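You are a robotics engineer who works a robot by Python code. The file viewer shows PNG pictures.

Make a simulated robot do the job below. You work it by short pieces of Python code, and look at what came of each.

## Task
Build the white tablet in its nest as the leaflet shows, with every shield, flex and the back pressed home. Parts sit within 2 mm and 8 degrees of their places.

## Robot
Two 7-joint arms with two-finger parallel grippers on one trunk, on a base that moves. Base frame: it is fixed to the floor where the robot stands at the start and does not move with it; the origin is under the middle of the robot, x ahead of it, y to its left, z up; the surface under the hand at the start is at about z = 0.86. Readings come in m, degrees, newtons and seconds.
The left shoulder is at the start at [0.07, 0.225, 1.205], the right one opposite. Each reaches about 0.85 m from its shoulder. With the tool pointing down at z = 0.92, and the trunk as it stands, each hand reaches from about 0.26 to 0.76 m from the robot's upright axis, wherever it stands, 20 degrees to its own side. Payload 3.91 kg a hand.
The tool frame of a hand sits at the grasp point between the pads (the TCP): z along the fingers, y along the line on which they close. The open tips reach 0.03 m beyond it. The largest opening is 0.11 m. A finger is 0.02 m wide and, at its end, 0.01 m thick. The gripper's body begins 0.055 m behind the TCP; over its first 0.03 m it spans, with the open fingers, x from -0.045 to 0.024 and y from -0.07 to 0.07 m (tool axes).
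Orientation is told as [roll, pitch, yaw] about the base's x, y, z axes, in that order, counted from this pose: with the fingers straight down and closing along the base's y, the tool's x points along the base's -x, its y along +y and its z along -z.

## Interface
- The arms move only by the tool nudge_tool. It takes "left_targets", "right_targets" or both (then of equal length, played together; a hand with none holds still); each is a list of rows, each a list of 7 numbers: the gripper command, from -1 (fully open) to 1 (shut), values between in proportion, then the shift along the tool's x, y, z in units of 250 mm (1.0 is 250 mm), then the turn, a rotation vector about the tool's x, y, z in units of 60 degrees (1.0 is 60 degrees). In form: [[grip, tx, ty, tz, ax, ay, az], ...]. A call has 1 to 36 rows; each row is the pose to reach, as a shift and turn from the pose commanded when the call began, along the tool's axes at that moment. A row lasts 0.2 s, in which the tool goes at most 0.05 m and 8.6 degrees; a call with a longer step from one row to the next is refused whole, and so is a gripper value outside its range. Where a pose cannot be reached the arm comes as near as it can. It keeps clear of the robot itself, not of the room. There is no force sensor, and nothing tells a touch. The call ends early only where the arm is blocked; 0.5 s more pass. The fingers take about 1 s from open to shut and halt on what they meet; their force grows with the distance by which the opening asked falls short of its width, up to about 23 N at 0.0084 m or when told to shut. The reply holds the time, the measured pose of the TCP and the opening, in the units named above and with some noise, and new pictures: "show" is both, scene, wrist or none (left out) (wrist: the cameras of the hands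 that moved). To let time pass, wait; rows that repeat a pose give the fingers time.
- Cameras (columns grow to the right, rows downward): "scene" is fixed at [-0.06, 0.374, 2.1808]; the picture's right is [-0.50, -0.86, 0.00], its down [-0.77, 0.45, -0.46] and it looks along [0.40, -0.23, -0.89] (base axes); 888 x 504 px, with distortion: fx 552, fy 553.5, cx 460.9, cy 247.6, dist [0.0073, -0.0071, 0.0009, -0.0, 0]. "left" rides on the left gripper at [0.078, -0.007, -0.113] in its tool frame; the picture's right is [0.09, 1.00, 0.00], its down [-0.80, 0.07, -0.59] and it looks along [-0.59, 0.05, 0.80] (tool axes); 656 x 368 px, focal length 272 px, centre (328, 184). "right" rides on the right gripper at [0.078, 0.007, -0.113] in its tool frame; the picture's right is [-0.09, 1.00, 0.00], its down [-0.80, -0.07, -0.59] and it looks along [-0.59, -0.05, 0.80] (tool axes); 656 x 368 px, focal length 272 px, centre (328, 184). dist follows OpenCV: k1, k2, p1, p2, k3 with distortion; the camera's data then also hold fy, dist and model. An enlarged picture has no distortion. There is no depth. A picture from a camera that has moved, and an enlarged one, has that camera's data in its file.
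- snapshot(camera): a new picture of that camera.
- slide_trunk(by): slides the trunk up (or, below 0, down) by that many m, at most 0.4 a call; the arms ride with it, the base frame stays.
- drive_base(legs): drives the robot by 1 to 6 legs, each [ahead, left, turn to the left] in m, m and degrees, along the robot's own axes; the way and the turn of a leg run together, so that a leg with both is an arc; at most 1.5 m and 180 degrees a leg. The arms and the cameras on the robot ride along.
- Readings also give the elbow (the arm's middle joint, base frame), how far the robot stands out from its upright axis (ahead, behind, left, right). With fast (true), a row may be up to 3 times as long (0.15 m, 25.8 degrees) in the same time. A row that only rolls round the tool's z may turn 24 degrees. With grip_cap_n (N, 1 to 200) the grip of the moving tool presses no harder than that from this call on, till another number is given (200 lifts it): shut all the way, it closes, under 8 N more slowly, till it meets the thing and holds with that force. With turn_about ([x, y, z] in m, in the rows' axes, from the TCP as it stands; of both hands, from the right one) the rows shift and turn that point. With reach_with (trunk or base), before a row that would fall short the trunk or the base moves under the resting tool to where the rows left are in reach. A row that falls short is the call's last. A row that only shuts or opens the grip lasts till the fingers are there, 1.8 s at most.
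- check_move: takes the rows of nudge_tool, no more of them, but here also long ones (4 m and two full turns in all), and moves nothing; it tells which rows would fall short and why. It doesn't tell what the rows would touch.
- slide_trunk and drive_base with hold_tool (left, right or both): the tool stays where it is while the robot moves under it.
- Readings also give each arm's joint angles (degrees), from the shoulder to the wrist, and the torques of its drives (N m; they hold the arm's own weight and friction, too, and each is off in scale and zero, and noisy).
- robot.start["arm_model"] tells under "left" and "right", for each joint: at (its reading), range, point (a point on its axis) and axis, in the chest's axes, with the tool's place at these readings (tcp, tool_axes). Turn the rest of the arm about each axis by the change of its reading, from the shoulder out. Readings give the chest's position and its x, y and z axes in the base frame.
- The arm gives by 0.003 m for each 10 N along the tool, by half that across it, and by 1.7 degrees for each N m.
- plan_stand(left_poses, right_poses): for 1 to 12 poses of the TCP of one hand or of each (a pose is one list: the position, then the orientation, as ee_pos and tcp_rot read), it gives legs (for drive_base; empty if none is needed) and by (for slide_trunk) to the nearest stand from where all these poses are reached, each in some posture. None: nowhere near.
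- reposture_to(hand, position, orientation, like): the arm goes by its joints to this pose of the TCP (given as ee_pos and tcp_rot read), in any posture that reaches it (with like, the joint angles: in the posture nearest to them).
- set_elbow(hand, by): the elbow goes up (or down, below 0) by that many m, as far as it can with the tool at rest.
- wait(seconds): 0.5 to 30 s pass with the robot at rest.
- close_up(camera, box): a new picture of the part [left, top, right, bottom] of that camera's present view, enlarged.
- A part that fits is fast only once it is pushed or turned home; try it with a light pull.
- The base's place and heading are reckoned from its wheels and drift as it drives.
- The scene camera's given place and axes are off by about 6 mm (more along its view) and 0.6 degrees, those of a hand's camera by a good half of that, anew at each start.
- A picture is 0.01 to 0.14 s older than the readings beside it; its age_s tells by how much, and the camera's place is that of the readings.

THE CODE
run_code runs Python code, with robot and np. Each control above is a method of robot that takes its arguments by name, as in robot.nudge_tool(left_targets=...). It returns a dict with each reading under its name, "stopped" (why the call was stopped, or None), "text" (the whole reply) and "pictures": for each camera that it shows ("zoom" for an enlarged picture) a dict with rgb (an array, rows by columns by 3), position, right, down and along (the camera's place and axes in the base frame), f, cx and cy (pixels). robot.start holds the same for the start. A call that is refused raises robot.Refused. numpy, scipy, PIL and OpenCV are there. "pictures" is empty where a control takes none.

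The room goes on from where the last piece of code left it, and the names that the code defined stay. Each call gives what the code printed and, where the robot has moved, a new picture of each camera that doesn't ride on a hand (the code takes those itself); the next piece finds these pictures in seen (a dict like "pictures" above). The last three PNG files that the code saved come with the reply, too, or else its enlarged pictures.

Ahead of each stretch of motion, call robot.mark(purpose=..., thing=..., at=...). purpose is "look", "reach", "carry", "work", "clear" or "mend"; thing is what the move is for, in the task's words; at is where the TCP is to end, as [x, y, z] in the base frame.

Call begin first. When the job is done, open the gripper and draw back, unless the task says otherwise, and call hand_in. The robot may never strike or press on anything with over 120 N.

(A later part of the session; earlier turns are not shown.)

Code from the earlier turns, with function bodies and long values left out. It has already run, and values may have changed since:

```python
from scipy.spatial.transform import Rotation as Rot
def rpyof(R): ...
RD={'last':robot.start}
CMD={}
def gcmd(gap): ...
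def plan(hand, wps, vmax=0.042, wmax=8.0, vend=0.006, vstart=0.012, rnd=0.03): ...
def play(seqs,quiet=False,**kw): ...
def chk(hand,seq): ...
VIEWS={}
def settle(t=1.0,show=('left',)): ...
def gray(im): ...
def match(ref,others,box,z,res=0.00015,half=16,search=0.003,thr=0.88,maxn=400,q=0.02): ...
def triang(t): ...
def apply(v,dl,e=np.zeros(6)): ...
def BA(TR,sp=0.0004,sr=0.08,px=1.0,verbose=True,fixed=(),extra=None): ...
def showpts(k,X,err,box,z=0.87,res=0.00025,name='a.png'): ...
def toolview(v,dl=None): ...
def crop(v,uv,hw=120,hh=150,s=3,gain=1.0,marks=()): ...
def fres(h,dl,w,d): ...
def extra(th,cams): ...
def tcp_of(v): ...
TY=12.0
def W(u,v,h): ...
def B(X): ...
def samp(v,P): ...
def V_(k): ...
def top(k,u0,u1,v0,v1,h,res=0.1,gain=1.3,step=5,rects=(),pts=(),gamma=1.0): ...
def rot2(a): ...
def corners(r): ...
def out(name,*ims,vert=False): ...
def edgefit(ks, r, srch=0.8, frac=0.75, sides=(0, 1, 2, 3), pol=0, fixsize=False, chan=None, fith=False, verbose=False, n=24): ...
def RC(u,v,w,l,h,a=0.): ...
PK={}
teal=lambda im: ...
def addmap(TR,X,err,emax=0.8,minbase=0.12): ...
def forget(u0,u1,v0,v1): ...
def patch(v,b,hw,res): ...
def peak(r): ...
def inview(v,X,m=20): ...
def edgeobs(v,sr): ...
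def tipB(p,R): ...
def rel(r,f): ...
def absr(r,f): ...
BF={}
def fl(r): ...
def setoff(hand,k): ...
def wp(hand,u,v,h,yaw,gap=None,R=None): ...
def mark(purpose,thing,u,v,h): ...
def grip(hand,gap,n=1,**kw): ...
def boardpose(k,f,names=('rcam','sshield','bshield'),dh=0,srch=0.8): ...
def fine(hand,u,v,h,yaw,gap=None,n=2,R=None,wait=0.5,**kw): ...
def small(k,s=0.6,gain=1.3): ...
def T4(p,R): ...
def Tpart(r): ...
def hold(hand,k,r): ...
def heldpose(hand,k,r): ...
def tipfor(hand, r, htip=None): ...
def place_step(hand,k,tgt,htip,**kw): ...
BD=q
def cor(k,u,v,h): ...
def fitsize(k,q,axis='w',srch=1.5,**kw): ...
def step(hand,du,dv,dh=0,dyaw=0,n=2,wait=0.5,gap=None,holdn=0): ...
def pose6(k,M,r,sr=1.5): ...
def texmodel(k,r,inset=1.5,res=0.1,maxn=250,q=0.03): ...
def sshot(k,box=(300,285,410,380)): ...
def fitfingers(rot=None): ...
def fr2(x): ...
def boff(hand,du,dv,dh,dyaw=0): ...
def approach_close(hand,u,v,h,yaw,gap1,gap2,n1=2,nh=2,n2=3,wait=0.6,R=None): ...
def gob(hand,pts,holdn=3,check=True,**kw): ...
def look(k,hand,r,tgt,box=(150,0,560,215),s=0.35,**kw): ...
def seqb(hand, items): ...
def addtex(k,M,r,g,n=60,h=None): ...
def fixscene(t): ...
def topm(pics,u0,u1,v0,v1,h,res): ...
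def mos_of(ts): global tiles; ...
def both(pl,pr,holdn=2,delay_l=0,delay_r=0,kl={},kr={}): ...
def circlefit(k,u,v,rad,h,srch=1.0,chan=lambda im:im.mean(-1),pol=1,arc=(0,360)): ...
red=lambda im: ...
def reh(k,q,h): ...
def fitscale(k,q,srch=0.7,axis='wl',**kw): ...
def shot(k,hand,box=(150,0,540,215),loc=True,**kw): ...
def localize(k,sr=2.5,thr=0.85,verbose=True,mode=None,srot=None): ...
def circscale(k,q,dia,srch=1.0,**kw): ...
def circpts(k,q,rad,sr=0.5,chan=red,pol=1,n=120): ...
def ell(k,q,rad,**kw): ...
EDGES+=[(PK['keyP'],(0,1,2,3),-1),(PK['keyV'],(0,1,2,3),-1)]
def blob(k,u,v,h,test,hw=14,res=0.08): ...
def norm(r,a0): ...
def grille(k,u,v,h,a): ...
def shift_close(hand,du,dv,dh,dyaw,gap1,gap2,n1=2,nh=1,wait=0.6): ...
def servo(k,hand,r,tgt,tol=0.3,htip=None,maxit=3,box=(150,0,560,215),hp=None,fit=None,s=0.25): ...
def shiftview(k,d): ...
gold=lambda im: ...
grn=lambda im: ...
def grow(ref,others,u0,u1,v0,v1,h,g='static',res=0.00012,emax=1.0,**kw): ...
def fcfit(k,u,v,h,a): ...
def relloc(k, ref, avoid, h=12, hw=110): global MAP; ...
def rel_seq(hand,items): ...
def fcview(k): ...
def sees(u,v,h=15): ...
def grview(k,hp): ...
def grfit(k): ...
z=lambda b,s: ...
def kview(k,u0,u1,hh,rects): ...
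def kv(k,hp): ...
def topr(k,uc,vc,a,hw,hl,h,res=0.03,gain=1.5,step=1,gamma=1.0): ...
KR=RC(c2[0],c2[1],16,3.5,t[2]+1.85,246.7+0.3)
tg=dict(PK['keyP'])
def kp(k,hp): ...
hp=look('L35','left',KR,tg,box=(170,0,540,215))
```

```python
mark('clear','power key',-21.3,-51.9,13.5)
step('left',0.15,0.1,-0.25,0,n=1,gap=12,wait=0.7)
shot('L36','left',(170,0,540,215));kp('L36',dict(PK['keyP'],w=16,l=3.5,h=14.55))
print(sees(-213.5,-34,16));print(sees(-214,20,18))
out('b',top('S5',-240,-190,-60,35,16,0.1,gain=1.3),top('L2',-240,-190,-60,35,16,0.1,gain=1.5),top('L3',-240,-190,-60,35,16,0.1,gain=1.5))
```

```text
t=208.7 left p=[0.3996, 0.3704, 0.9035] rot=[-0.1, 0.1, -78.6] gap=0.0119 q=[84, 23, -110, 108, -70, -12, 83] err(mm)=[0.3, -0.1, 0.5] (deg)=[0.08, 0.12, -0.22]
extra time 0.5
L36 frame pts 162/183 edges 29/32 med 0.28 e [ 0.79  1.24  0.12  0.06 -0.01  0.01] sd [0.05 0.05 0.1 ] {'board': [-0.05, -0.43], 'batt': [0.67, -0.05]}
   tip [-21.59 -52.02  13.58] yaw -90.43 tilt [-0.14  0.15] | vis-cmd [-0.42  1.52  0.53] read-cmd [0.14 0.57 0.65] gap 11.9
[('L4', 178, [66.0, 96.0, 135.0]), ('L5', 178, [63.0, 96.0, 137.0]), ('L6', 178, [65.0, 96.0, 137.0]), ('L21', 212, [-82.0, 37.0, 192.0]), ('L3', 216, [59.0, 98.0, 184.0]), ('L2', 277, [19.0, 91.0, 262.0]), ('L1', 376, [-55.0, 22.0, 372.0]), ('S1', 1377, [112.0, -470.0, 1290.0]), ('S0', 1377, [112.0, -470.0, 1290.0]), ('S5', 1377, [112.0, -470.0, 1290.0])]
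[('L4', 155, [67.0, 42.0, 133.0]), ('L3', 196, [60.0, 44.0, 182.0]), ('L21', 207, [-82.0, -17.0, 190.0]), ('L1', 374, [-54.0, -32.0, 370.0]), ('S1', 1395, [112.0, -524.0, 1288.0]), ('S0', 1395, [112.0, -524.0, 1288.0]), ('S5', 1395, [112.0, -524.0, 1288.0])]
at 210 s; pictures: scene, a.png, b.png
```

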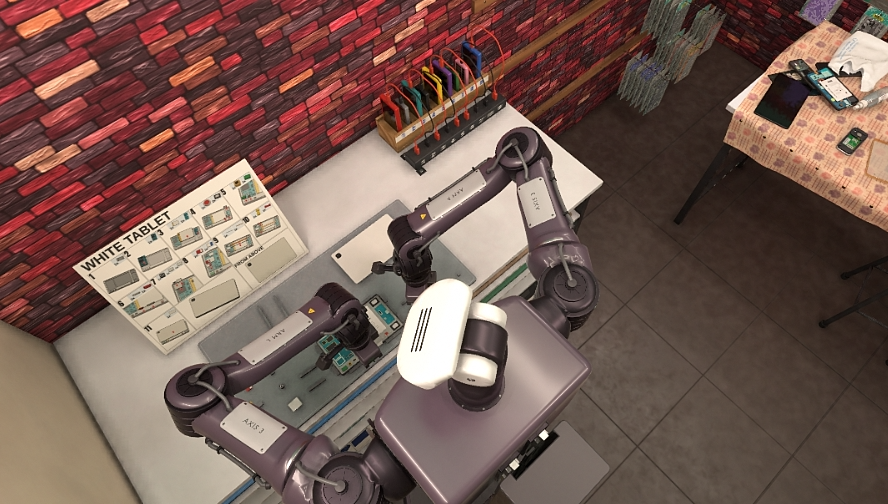

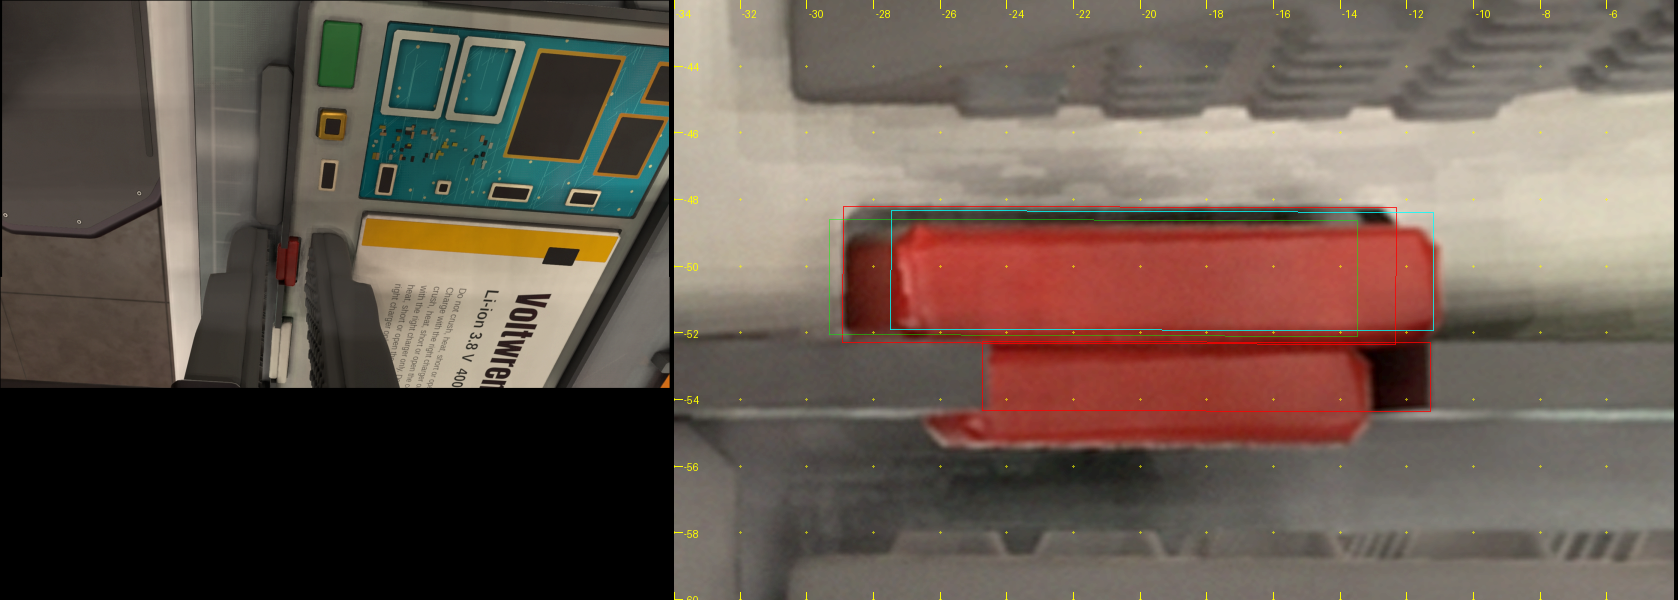

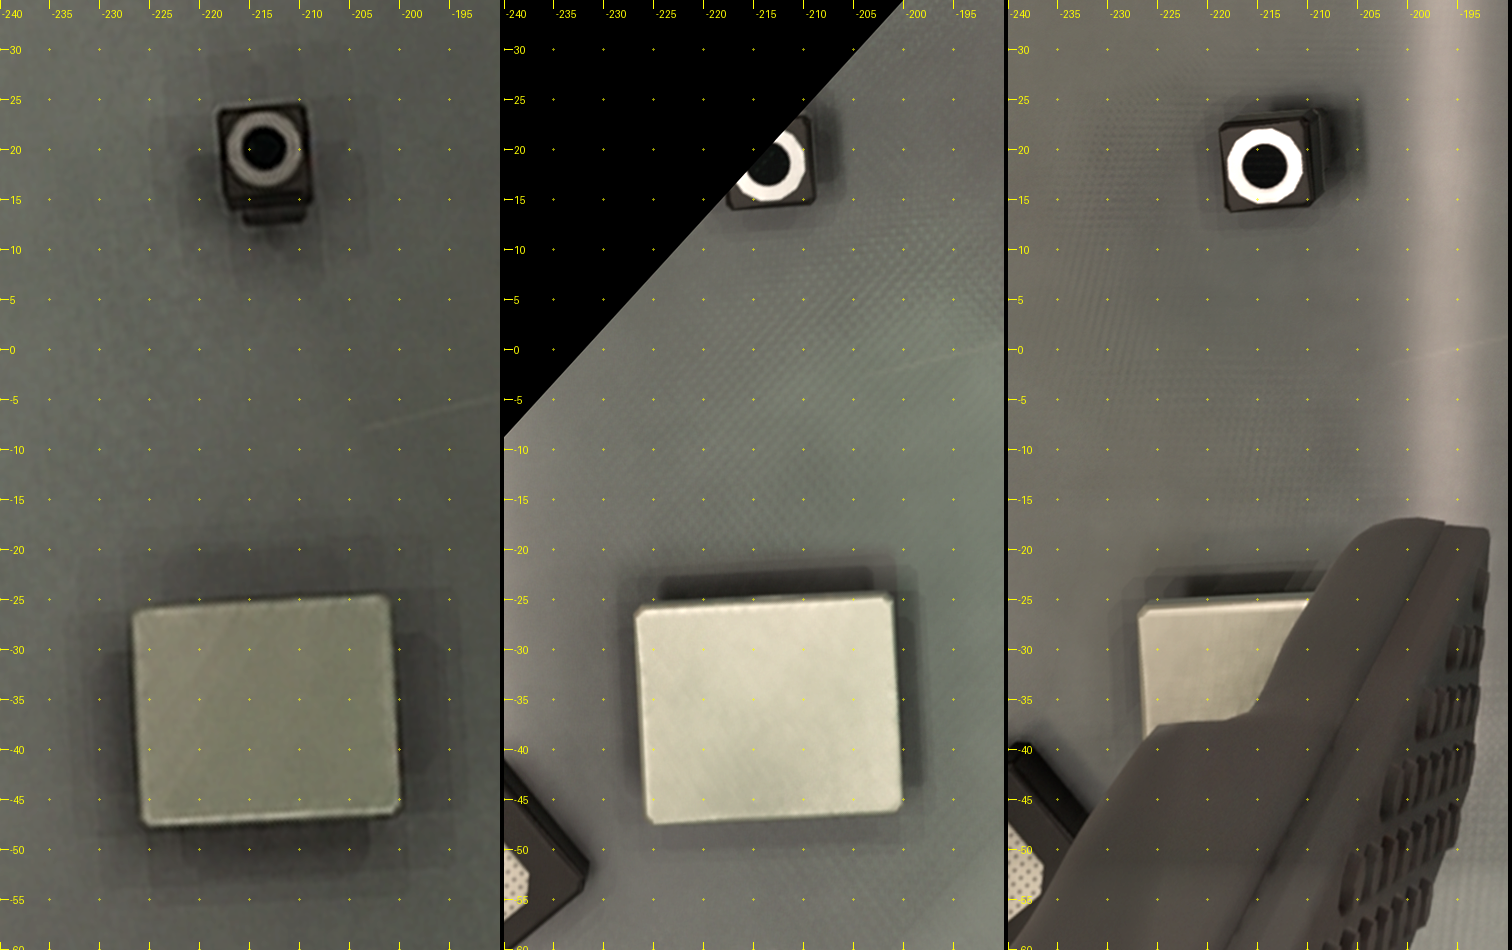

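```python
EDGES[:]=[e for e in EDGES if e[0]['u']!=-20.62];forget(-31,-10,-57,-46)
mark('reach','large shield',-213.5,-36,15)
cl=CMD['left'];boff('left',-0.3,0.5,0,0)
sl=plan('left',[(cl['p']+[0,0,0.012],cl['R'],None)]+[wp('left',*p) for p in [(-35,-50,42,270,14),(-213.5,-36,42,273.3,29),(-213.5,-36,15.2,273.3,29)]],vend=0.003,vstart=0.008)
print(len(sl),chk('left',sl));play({'left':sl+[sl[-1]]*2});settle(0.6,())
shot('L37','left',(190,0,500,215),mode='static')
q=fitscale('L37',RC(-213.5,-36,25.8,21.8,16,3.3),axis='l',sides=(0,1,2),srch=2,frac=0.6);print(q)
out('a',small('L37',0.35,1.3),top('L37',-232,-196,-54,-18,16,0.05,gain=1.4,step=2))
sshot('S6',(335,330,400,378));out('b',top('S6',-35,35,-62,-42,13,0.045,gain=1.6,step=2))
```

```text
10 every row is in reach
t=212.8 left p=[0.3754, 0.5638, 0.9049] rot=[0.2, -0.2, -74.4] gap=0.0294 q=[90, 58, -117, 114, -65, -11, 57] err(mm)=[-0.6, 1.8, -0.3] (deg)=[-0.14, -0.25, 0.3]
L37 static pts 14/18 edges 0/0 med 0.47 e [ 1.09  0.93 -0.38  0.   -0.    0.  ] sd [0.12 0.14 0.22] {}
   tip [-214.9   -36.87   15.07] yaw -86.51 tilt [ 0.02 -0.17] | vis-cmd [-1.79 -0.38 -0.13] read-cmd [-1.85 -0.29 -0.4 ] gap 29.4
{'u': -214.27, 'v': -36.08, 'w': 25.8, 'l': 21.8, 'a': 2.86, 'h': 17.37, 'q': '0.02/[17, 24, 24, 0]'}
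at 213 s; pictures: scene, a.png, b.png
```

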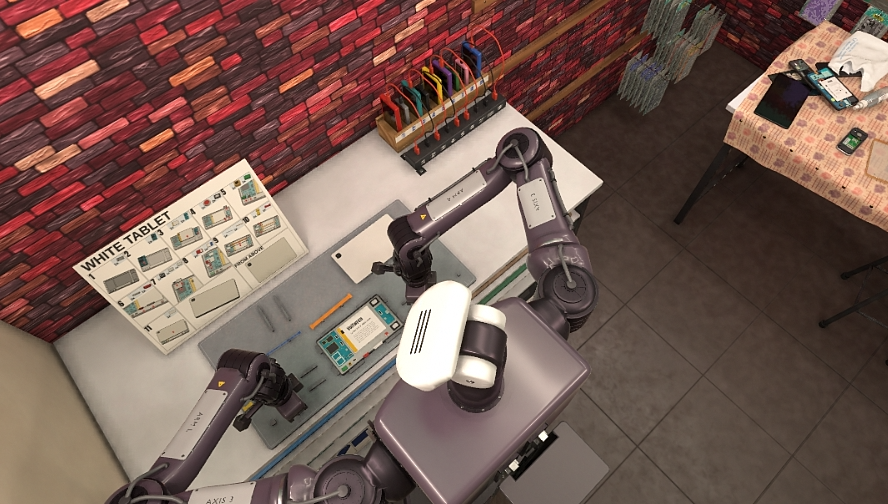

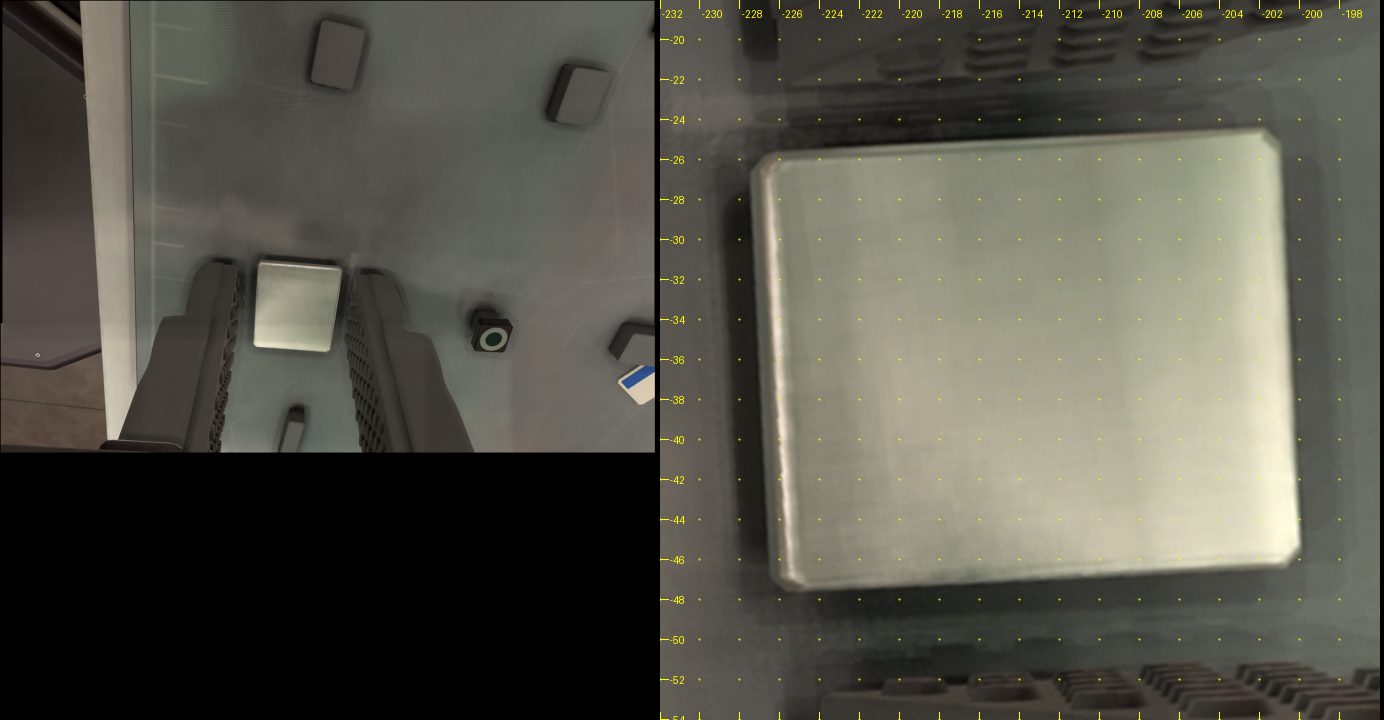

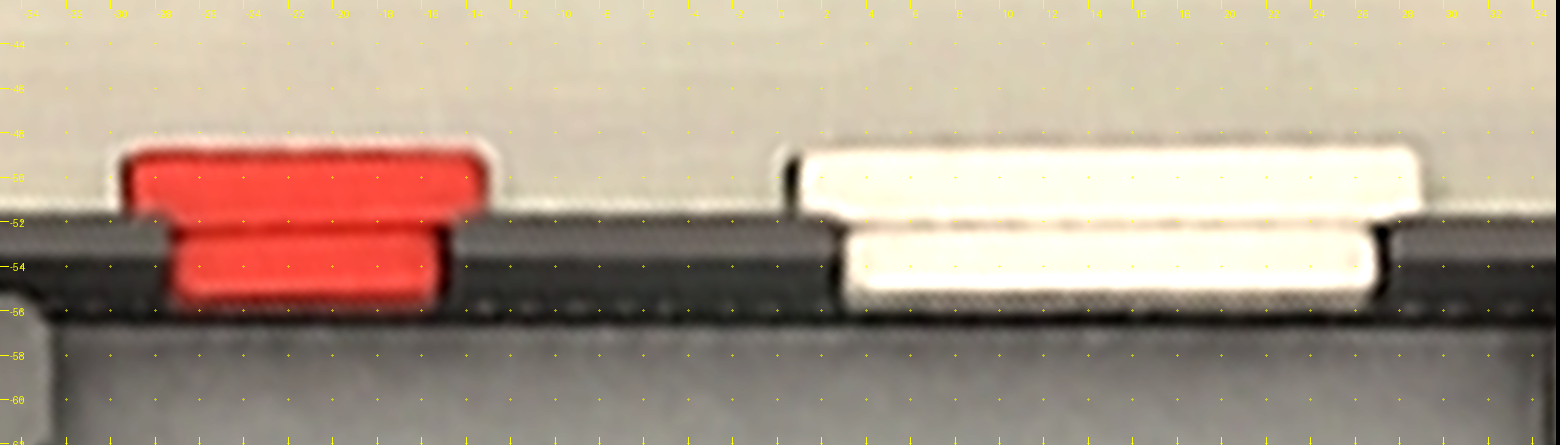

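```python
q=fitscale('R55',RC(163.8,-21.1,16,13,9.7,47.3),axis='w',sides=(0,1,3),srch=1,frac=0.6,pol=1);print(q)
q=edgefit('R55',RC(163.8,-21.1,16,13,9.7,47.3),srch=1,frac=0.6,pol=1);print(q)
mark('reach','shields',171.9,-28.2,9)
c=CMD['left'];d=W(1.4,0.85,-0.2)-W(0,0,0);Rn=Rot.from_euler('z',-0.6,degrees=True).as_matrix()@c['R']
sl=[(c['p']+d,Rn,gcmd(0.026))]*2+[(c['p']+d,Rn,gcmd(0.0192))]
sr=rel_seq('right',[(1.3,-0.3,-2.5,None),(1.3,-0.3,-7,None),(1.3,-0.3,-9.9,None)])
play({'left':sl,'right':sr});settle(0.8,('left','right'))
shot('L38','left',(190,0,500,215),mode='static');shot('R56','right',(190,0,500,215),mode='static')
out('a',top('L38',-232,-196,-54,-18,16,0.06,gain=1.4,step=2),top('R56',140,190,-48,0,9.7,0.07,gain=1.3))
```

```text
{'u': 164.18, 'v': -21.54, 'w': 16.01, 'l': 13.0, 'a': 46.49, 'h': 8.4, 'q': '0.02/[24, 24, 0, 24]'}
{'u': 163.87, 'v': -21.23, 'w': 15.86, 'l': 12.64, 'a': 46.78, 'h': 9.7, 'q': '0.02/[24, 24, 24, 24]'}
t=214.6 left p=[0.3756, 0.5626, 0.9048] rot=[0.0, -0.2, -75.0] gap=0.0192 q=[90, 58, -117, 114, -65, -11, 57] err(mm)=[-1.5, 1.8, -0.2] (deg)=[-0.19, -0.05, 0.3]
t=214.6 right p=[0.464, 0.1862, 0.8981] rot=[0.0, 0.1, -120.5] gap=0.0210 q=[90, 36, -118, 110, -63, -9, -65] err(mm)=[-0.3, 0.8, -0.8] (deg)=[0.09, -0.05, 0.2]
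t=215.7 left p=[0.3757, 0.5627, 0.9049] rot=[-0.1, -0.2, -75.0] gap=0.0192 q=[90, 58, -117, 114, -65, -11, 57] err(mm)=[-1.4, 1.9, -0.1] (deg)=[-0.22, 0.05, 0.3]
t=215.7 right p=[0.4641, 0.1863, 0.8982] rot=[-0.1, 0.1, -120.5] gap=0.0210 q=[90, 36, -118, 110, -63, -9, -65] err(mm)=[-0.2, 0.9, -0.7] (deg)=[0.14, 0.04, 0.2]
L38 static pts 13/15 edges 0/0 med 0.59 e [ 0.4   1.31 -0.49  0.    0.    0.01] sd [0.44 0.34 0.76] {}
   tip [-214.12  -35.91   15.54] yaw -87.02 tilt [-0.14 -0.25] | vis-cmd [-2.46 -0.19  0.54] read-cmd [-2.19 -0.96 -0.1 ] gap 19.2
R56 static pts 3/4 edges 0/0 med 1.40 e [0.15 0.29 0.02 0.   0.   0.01] sd [0.21 0.35 0.73] {}
   tip [172.3  -28.65   8.56] yaw -132.43 tilt [0.1  0.04] | vis-cmd [-1.17 -0.35 -0.34] read-cmd [-0.89 -0.05 -0.7 ] gap 21.0
at 217 s; pictures: scene, a.png
```

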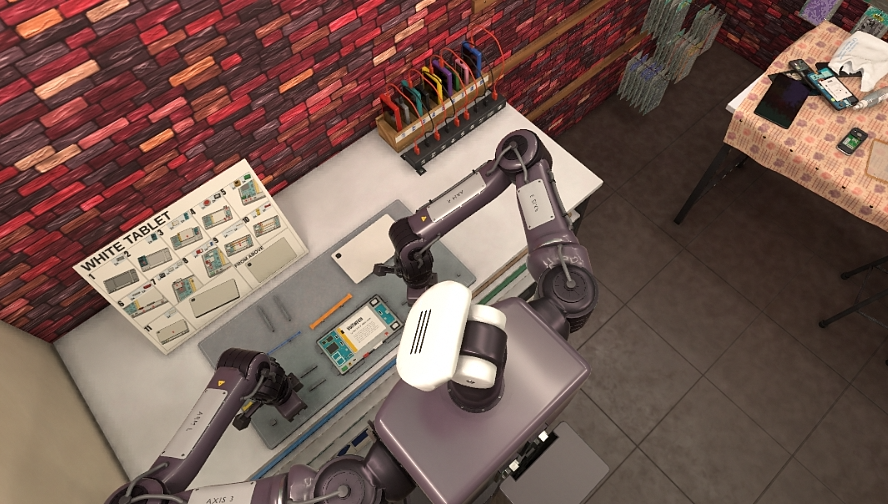

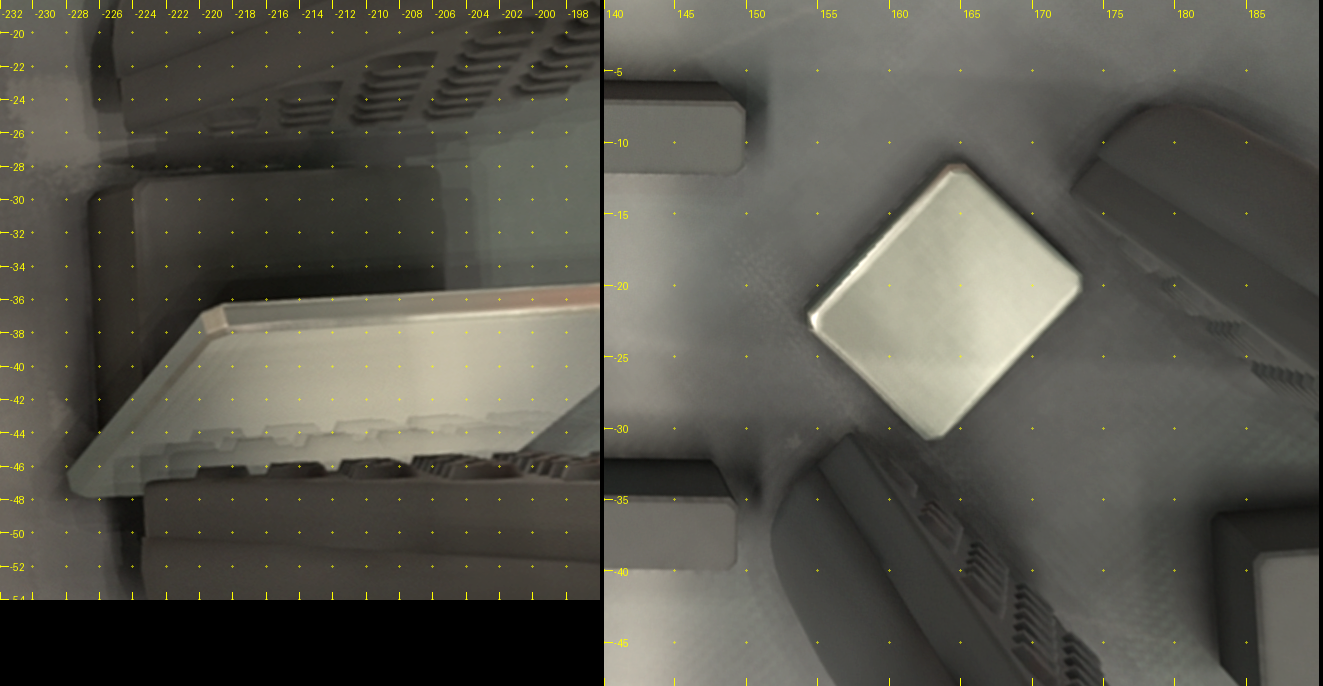

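```python
mark('mend','large shield',-213.5,-36,16.6)
play({'left':rel_seq('left',[(0,0,0.35,None),(0,0,0.7,None),(0,0,1.05,None),(0,0,1.4,None)])});settle(0.5,())
shot('L39','left',(190,0,500,215),mode='static')
out('a',small('L39',0.4,1.3),top('L39',-232,-196,-54,-18,16,0.06,gain=1.4,step=2))
```

```text
t=217.6 left p=[0.3788, 0.5615, 0.906] rot=[0.0, -0.2, -75.1] gap=0.0191 q=[90, 57, -117, 114, -65, -11, 57] err(mm)=[1.7, 0.7, -0.4] (deg)=[-0.19, -0.05, 0.2]
L39 static pts 13/14 edges 0/0 med 0.44 e [-1.07  0.64 -0.95  0.    0.01  0.01] sd [0.44 0.33 0.76] {}
   tip [-212.34  -35.12   15.46] yaw -87.03 tilt [-0.11 -0.3 ] | vis-cmd [-0.71  0.58 -0.94] read-cmd [-0.37  1.82 -0.4 ] gap 19.1
at 221 s; pictures: scene, a.png
```

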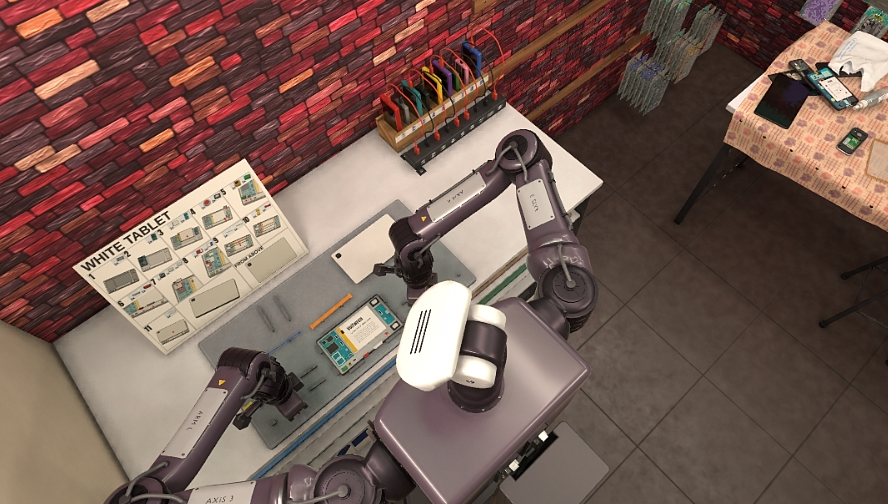

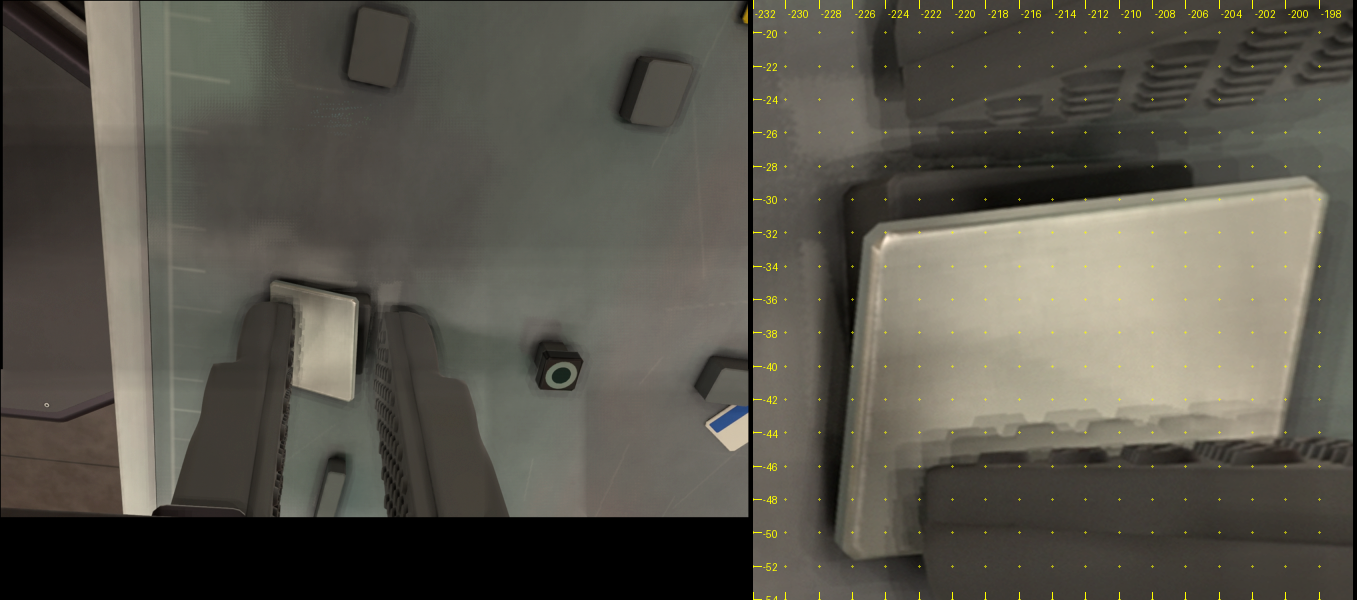

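```python
play({'left':rel_seq('left',[(0,0,0.7,None),(0,0,1.5,None),(0,0,2.6,None),(-0.5,-2,3.2,24),(-1,-4.8,3.2,30)])});settle(0.5,())
shot('L40','left',(190,0,500,215),mode='static')
out('a',small('L40',0.4,1.3),top('L40',-232,-196,-58,-22,16,0.06,gain=1.4,step=2))
```

```text
t=222.1 left p=[0.3722, 0.5602, 0.9111] rot=[-0.1, -0.3, -75.0] gap=0.0302 q=[91, 58, -117, 116, -66, -11, 58] err(mm)=[0.0, -0.5, 1.5] (deg)=[-0.32, 0.02, 0.3]
L40 static pts 13/15 edges 0/0 med 0.52 e [0.21 1.21 0.18 0.   0.   0.01] sd [0.35 0.26 0.6 ] {}
   tip [-213.33  -39.91   20.52] yaw -87.11 tilt [-0.2  -0.26] | vis-cmd [-0.67  0.64  0.92] read-cmd [0.57 0.09 1.4 ] gap 30.2
at 223 s; pictures: scene, a.png
```

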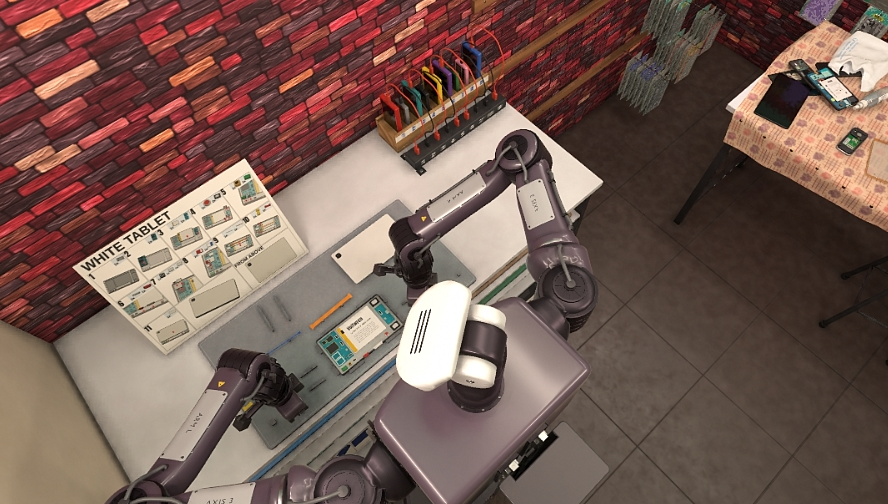

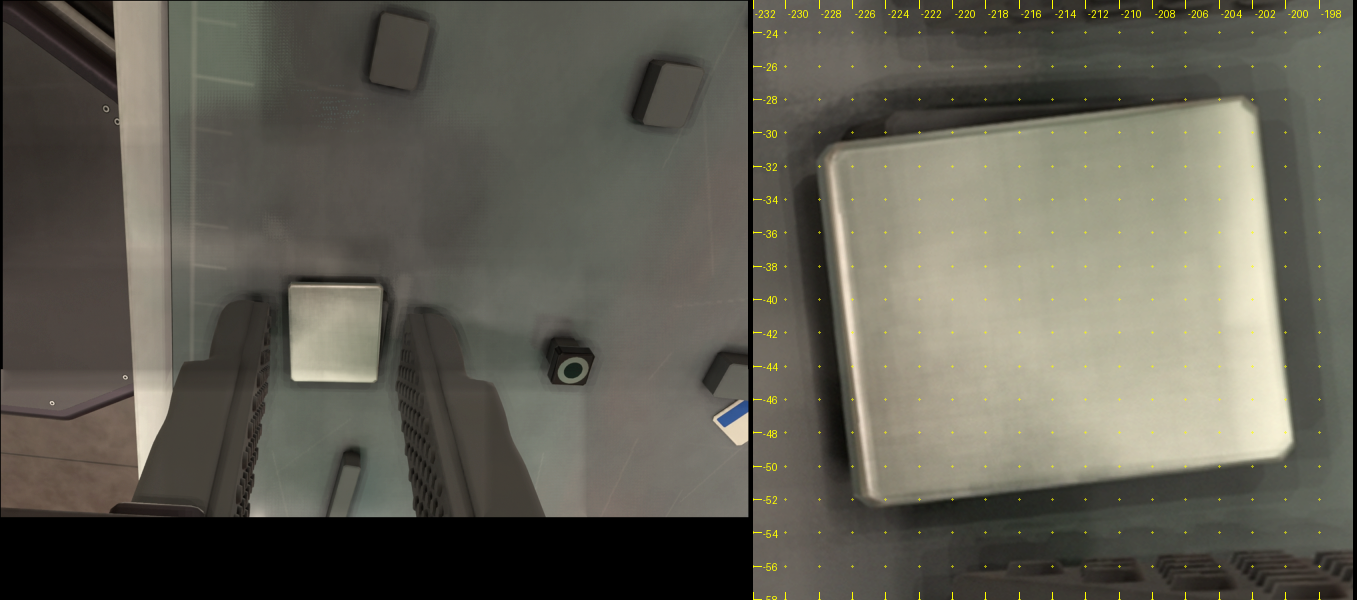

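```python
def shfit(k,u,v,a,h=16):
    q=fitscale(k,RC(u,v,25.8,22,h,a),axis='l',sides=(0,1,2),srch=1.2,frac=0.6);t=tipB(*VIEWS[k]['tcp']);print(k,q,'above tips %.2f'%(q['h']-t[2]));return q
shfit('L37',-213.4,-36,2.9);q=shfit('L40',-213.5,-40.2,6.6)
t=tipB(*VIEWS['L40']['tcp']);dh=(q['h']-2.1)-t[2];print(dh)
mark('reach','shields',-213.4,-38.3,14)
c=CMD['left'];Rn=Rot.from_euler('z',1.5,degrees=True).as_matrix()@c['R'];D=lambda *a:W(*a)-W(0,0,0)
sl=[(c['p']+D(0,1.0,dh*0.6),Rn,c['g']),(c['p']+D(0,1.6,dh),Rn,c['g'])]
play({'left':sl});settle(0.5,())
shot('L41','left',(190,0,500,215),mode='static');shfit('L41',-213.5,-40.2,6.6)
step('right',0,0,-0.25,-0.6,n=1,gap=14.2,wait=0.8);print(RD['last']['right_finger_gap'])
shot('R57','right',(190,0,500,215),mode='static')
out('a',top('L41',-232,-196,-58,-22,16,0.06,gain=1.4,step=2),top('R57',148,182,-40,-8,9.7,0.05,gain=1.3,step=2))
```

```text
L37 {'u': -213.48, 'v': -35.96, 'w': 25.8, 'l': 22.0, 'a': 2.86, 'h': 16.12, 'q': '0.01/[17, 24, 24, 0]'} above tips 1.05
L40 {'u': -213.53, 'v': -40.06, 'w': 25.8, 'l': 22.0, 'a': 6.68, 'h': 16.0, 'q': '0.02/[21, 24, 24, 0]'} above tips -4.52
-6.615919661600492
t=223.4 left p=[0.3744, 0.5605, 0.9029] rot=[0.0, -0.1, -73.6] gap=0.0302 q=[90, 58, -117, 114, -65, -11, 58] err(mm)=[0.6, -0.6, -0.1] (deg)=[-0.1, -0.03, 0.2]
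L41 static pts 13/14 edges 0/0 med 0.40 e [ 0.42  0.18  0.09  0.   -0.    0.  ] sd [0.47 0.32 0.75] {}
   tip [-212.33  -37.93   13.03] yaw -85.57 tilt [-0.02 -0.1 ] | vis-cmd [0.42 0.92 0.04] read-cmd [ 0.55  0.34 -0.08] gap 30.2
L41 {'u': -213.01, 'v': -39.68, 'w': 25.8, 'l': 22.0, 'a': 6.89, 'h': 15.38, 'q': '0.01/[17, 24, 24, 0]'} above tips 2.35
t=225.5 right p=[0.4641, 0.1857, 0.8985] rot=[0.0, -0.1, -121.3] gap=0.0157 q=[90, 36, -118, 110, -63, -9, -64] err(mm)=[-0.2, 0.3, -0.2] (deg)=[-0.09, 0.05, -0.0]
extra time 1.4
0.0157
R57 static pts 1/2 edges 0/0 med 2.01 e [-1.31  1.25 -0.27  0.    0.    0.  ] sd [0.22 0.37 0.92] {}
   tip [172.33 -29.06   6.77] yaw -133.24 tilt [ 0.07 -0.03] | vis-cmd [-1.17 -0.72 -1.88] read-cmd [-0.4  -0.15 -0.15] gap 15.7
at 232 s; pictures: scene, a.png
```

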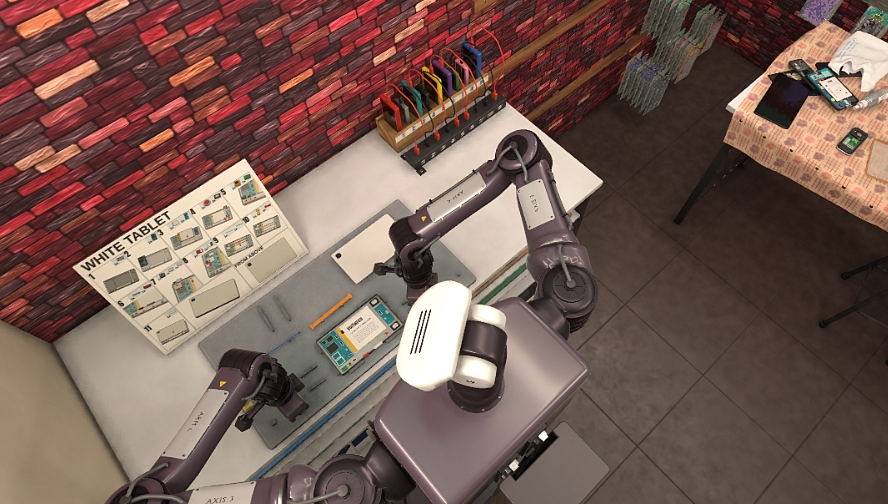

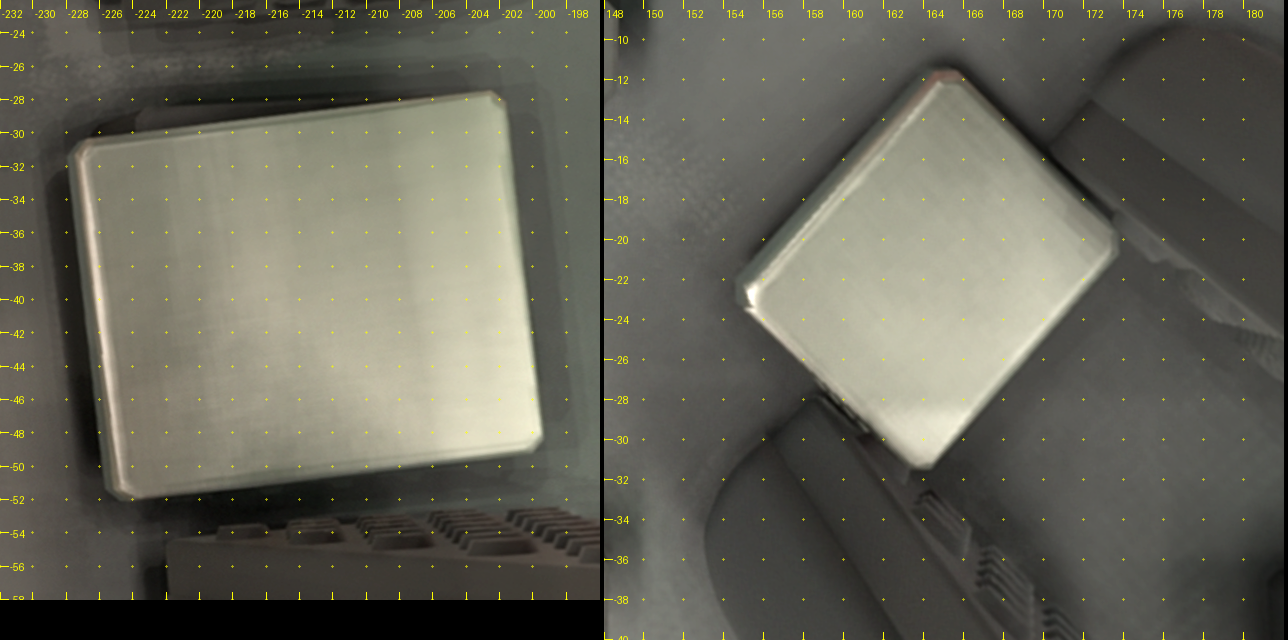

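```python
step('left',-0.5,0,0,0,n=1,gap=20.0,wait=0.8)
shot('L42','left',(190,0,500,215),mode='static');t=tipB(*VIEWS['L42']['tcp'])
q=edgefit('L42',RC(t[0]-0.3,t[1],25.8,22,t[2]+2.3,4.5),srch=1.5,frac=0.6,sides=(1,2,3));print(q)
t6=tipB(*VIEWS['R56']['tcp']);t7=tipB(*VIEWS['R57']['tcp'])
out('a',top('L42',-232,-196,-58,-22,t[2]+2.3,0.06,gain=1.4,step=2,rects=[q]),topr('R56',t6[0],t6[1],47.57,13,21,t6[2]+1.2,res=0.05,gain=1.3,step=2)[:560],topr('R57',t7[0],t7[1],46.76,13,21,t7[2]+1.2,res=0.05,gain=1.3,step=2)[:560])
```

```text
t=232.8 left p=[0.3745, 0.5617, 0.9035] rot=[0.0, -0.2, -73.6] gap=0.0217 q=[90, 58, -117, 114, -65, -11, 58] err(mm)=[0.8, 0.1, 0.5] (deg)=[-0.19, -0.06, 0.2]
extra time 6.1
L42 static pts 13/14 edges 0/0 med 0.44 e [ 0.3   0.27 -0.07  0.    0.    0.  ] sd [0.46 0.33 0.75] {}
   tip [-213.87  -37.94   13.93] yaw -85.64 tilt [ 0.06 -0.06] | vis-cmd [-0.6   0.87  0.94] read-cmd [0.14 0.84 0.52] gap 21.7
{'u': -212.76, 'v': -37.83, 'w': 25.71, 'l': 21.99, 'a': 4.57, 'h': 16.23, 'q': '0.02/[0, 0, 22, 24]'}
at 234 s; pictures: scene, a.png
```

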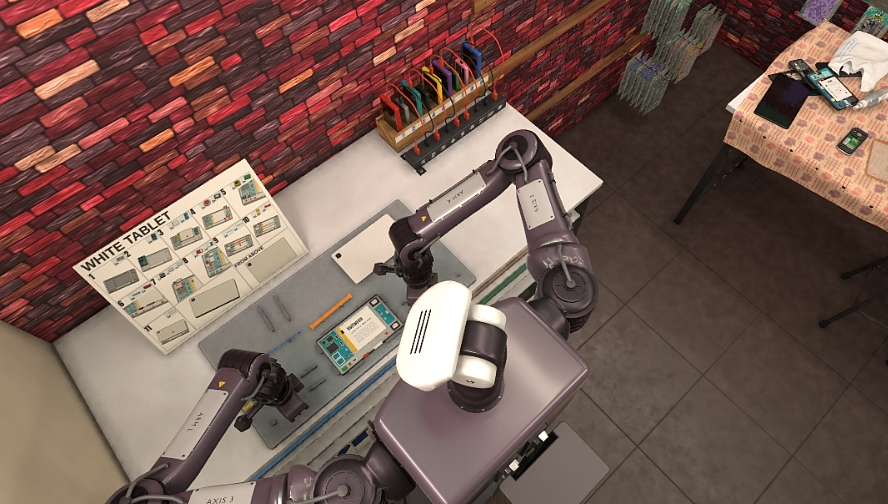

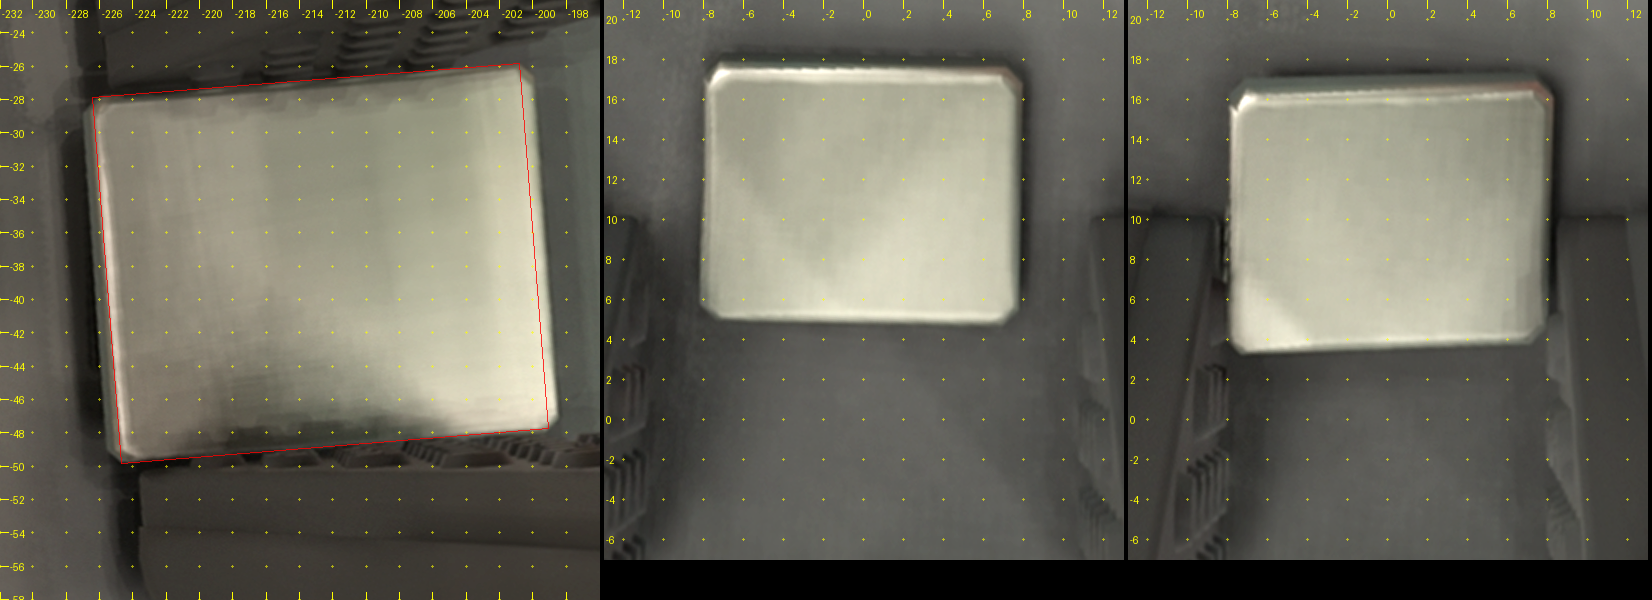

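```python
c2=t7[:2]+rot2(46.76)@np.array([0.15,10.45]);SSH=RC(c2[0],c2[1],16,13,t7[2]+2.0,46.76);hold('right','R57',SSH)
bd=dict(BD,u=BD['u']-0.07,v=BD['v']-0.5);tg=absr(BF['sshield'],bd);print(tg)
u,v,h,R=tipfor('right',tg,17);yaw=(rpyof(R)[2]-TY)%360;print(u,v,yaw)
mark('carry','small shield',u,v,13.3)
cr=CMD['right'];boff('right',-1.0,-0.7,0,-0.2)
sr=plan('right',[(cr['p']+[0,0,0.016],cr['R'],None)]+[wp('right',*p) for p in [(160,-24,40,222),(u+3,v,40,yaw),(u,v,30,yaw),(u,v,16.5,yaw)]],vend=0.003,vstart=0.005,vmax=0.035)
print(len(sr),chk('right',sr));play({'right':sr+[sr[-1]]*2});settle(0.6,())
hp=look('R58','right',SSH,tg,box=(170,0,560,215))
def bview(k,hp,tg,hw=15,hl=13,h=11.6,extra=()): out('a',small(k,0.3,1.3 if k[0]=='L' else 1),top(k,tg['u']-hw,tg['u']+hw,tg['v']-hl,tg['v']+hl,h,max(hw/400,hl/300),rects=[dict(tg,h=h),dict(hp,col=(0,255,255,200))]+list(extra),gain=1.5,step=2))
bview('R58',hp,tg)
```

```text
in tool [10.45  0.15 27.99]
{'u': np.float64(-62.45), 'v': np.float64(40.22), 'w': 16.94, 'l': 13.95, 'a': -0.12, 'h': 15.63, 'q': '0.01/[72, 72, 69, 72]'}
-62.62188608383265 29.770337078442036 179.8804986512691
12 every row is in reach
t=238.1 right p=[0.4726, 0.4279, 0.9058] rot=[0.0, -0.3, -167.6] gap=0.0157 q=[85, -9, -112, 66, -69, 4, -13] err(mm)=[-0.4, 0.3, -0.7] (deg)=[-0.06, 0.29, 0.32]
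R58 frame pts 136/142 edges 19/22 med 0.30 e [-0.18  0.23  0.7   0.1   0.13  0.01] sd [0.09 0.07 0.13] {'board': [-0.07, -0.21], 'batt': [0.49, -0.52]}
   tip [-61.23  31.36  14.8 ] yaw -179.61 tilt [-0.09 -0.33] | vis-cmd [ 0.44  1.06 -1.7 ] read-cmd [-0.15 -0.27 -0.5 ] gap 15.7
   part (-61.14, 41.82) h 16.74  ERR du 1.31 dv 1.60 da 0.50 tilt [0.17, 0.3]
at 239 s; pictures: scene, a.png
```

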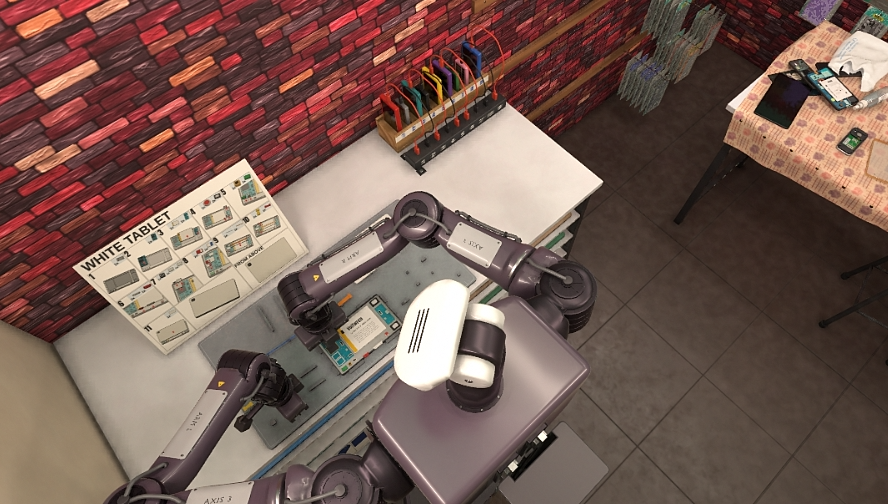

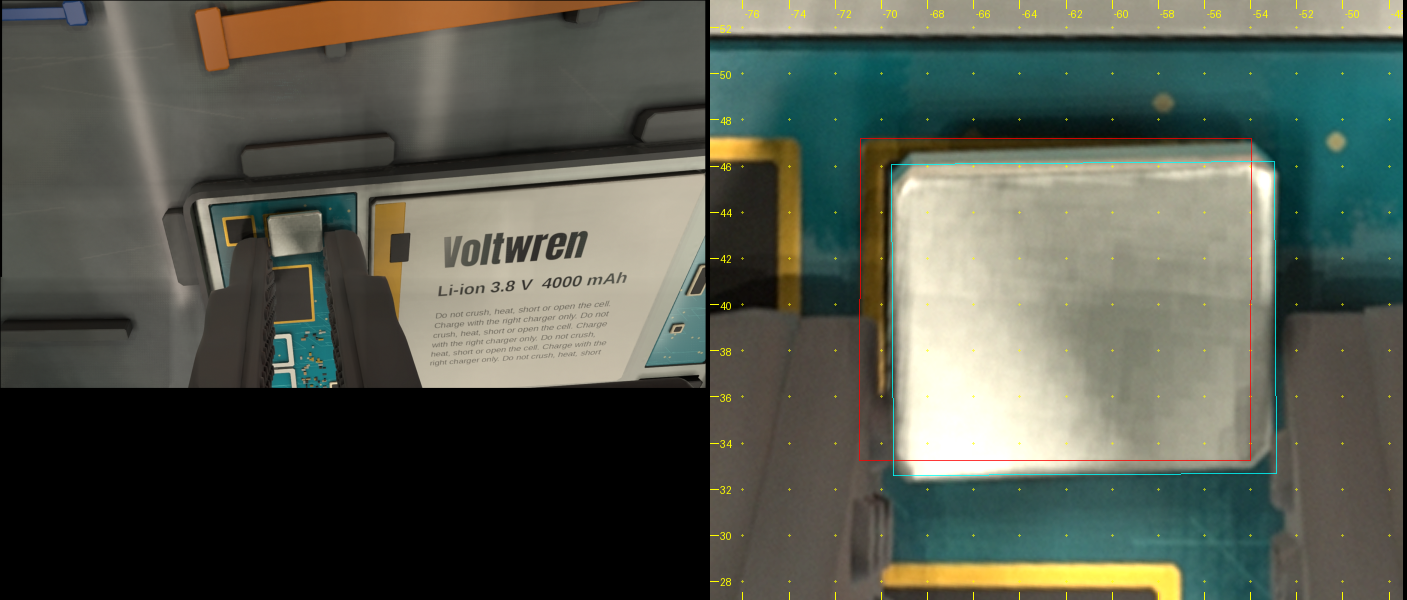

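```python
tg['v']=40.3
step('right',-1.3,-1.5,-1.3,-0.5,n=1)
hp=look('R59','right',SSH,tg,box=(170,0,560,215));bview('R59',hp,tg)
```

```text
t=239.1 right p=[0.4705, 0.4288, 0.9044] rot=[0.2, -0.2, -168.0] gap=0.0157 q=[85, -10, -112, 66, -69, 4, -12] err(mm)=[-0.8, 0.2, -0.8] (deg)=[-0.24, 0.15, 0.42]
extra time 0.2
R59 frame pts 142/150 edges 15/23 med 0.36 e [ 0.98  0.54 -0.    0.11  0.14  0.12] sd [0.08 0.06 0.13] {'board': [-0.02, -0.25], 'batt': [0.61, -0.58]}
   tip [-62.87  28.98  14.03] yaw 179.88 tilt [-0.01 -0.37] | vis-cmd [ 0.06  0.2  -1.17] read-cmd [-0.14 -0.54 -0.8 ] gap 15.7
   part (-62.70, 39.44) h 15.97  ERR du -0.25 dv -0.86 da 0.00 tilt [0.09, 0.34]
at 240 s; pictures: scene, a.png
```

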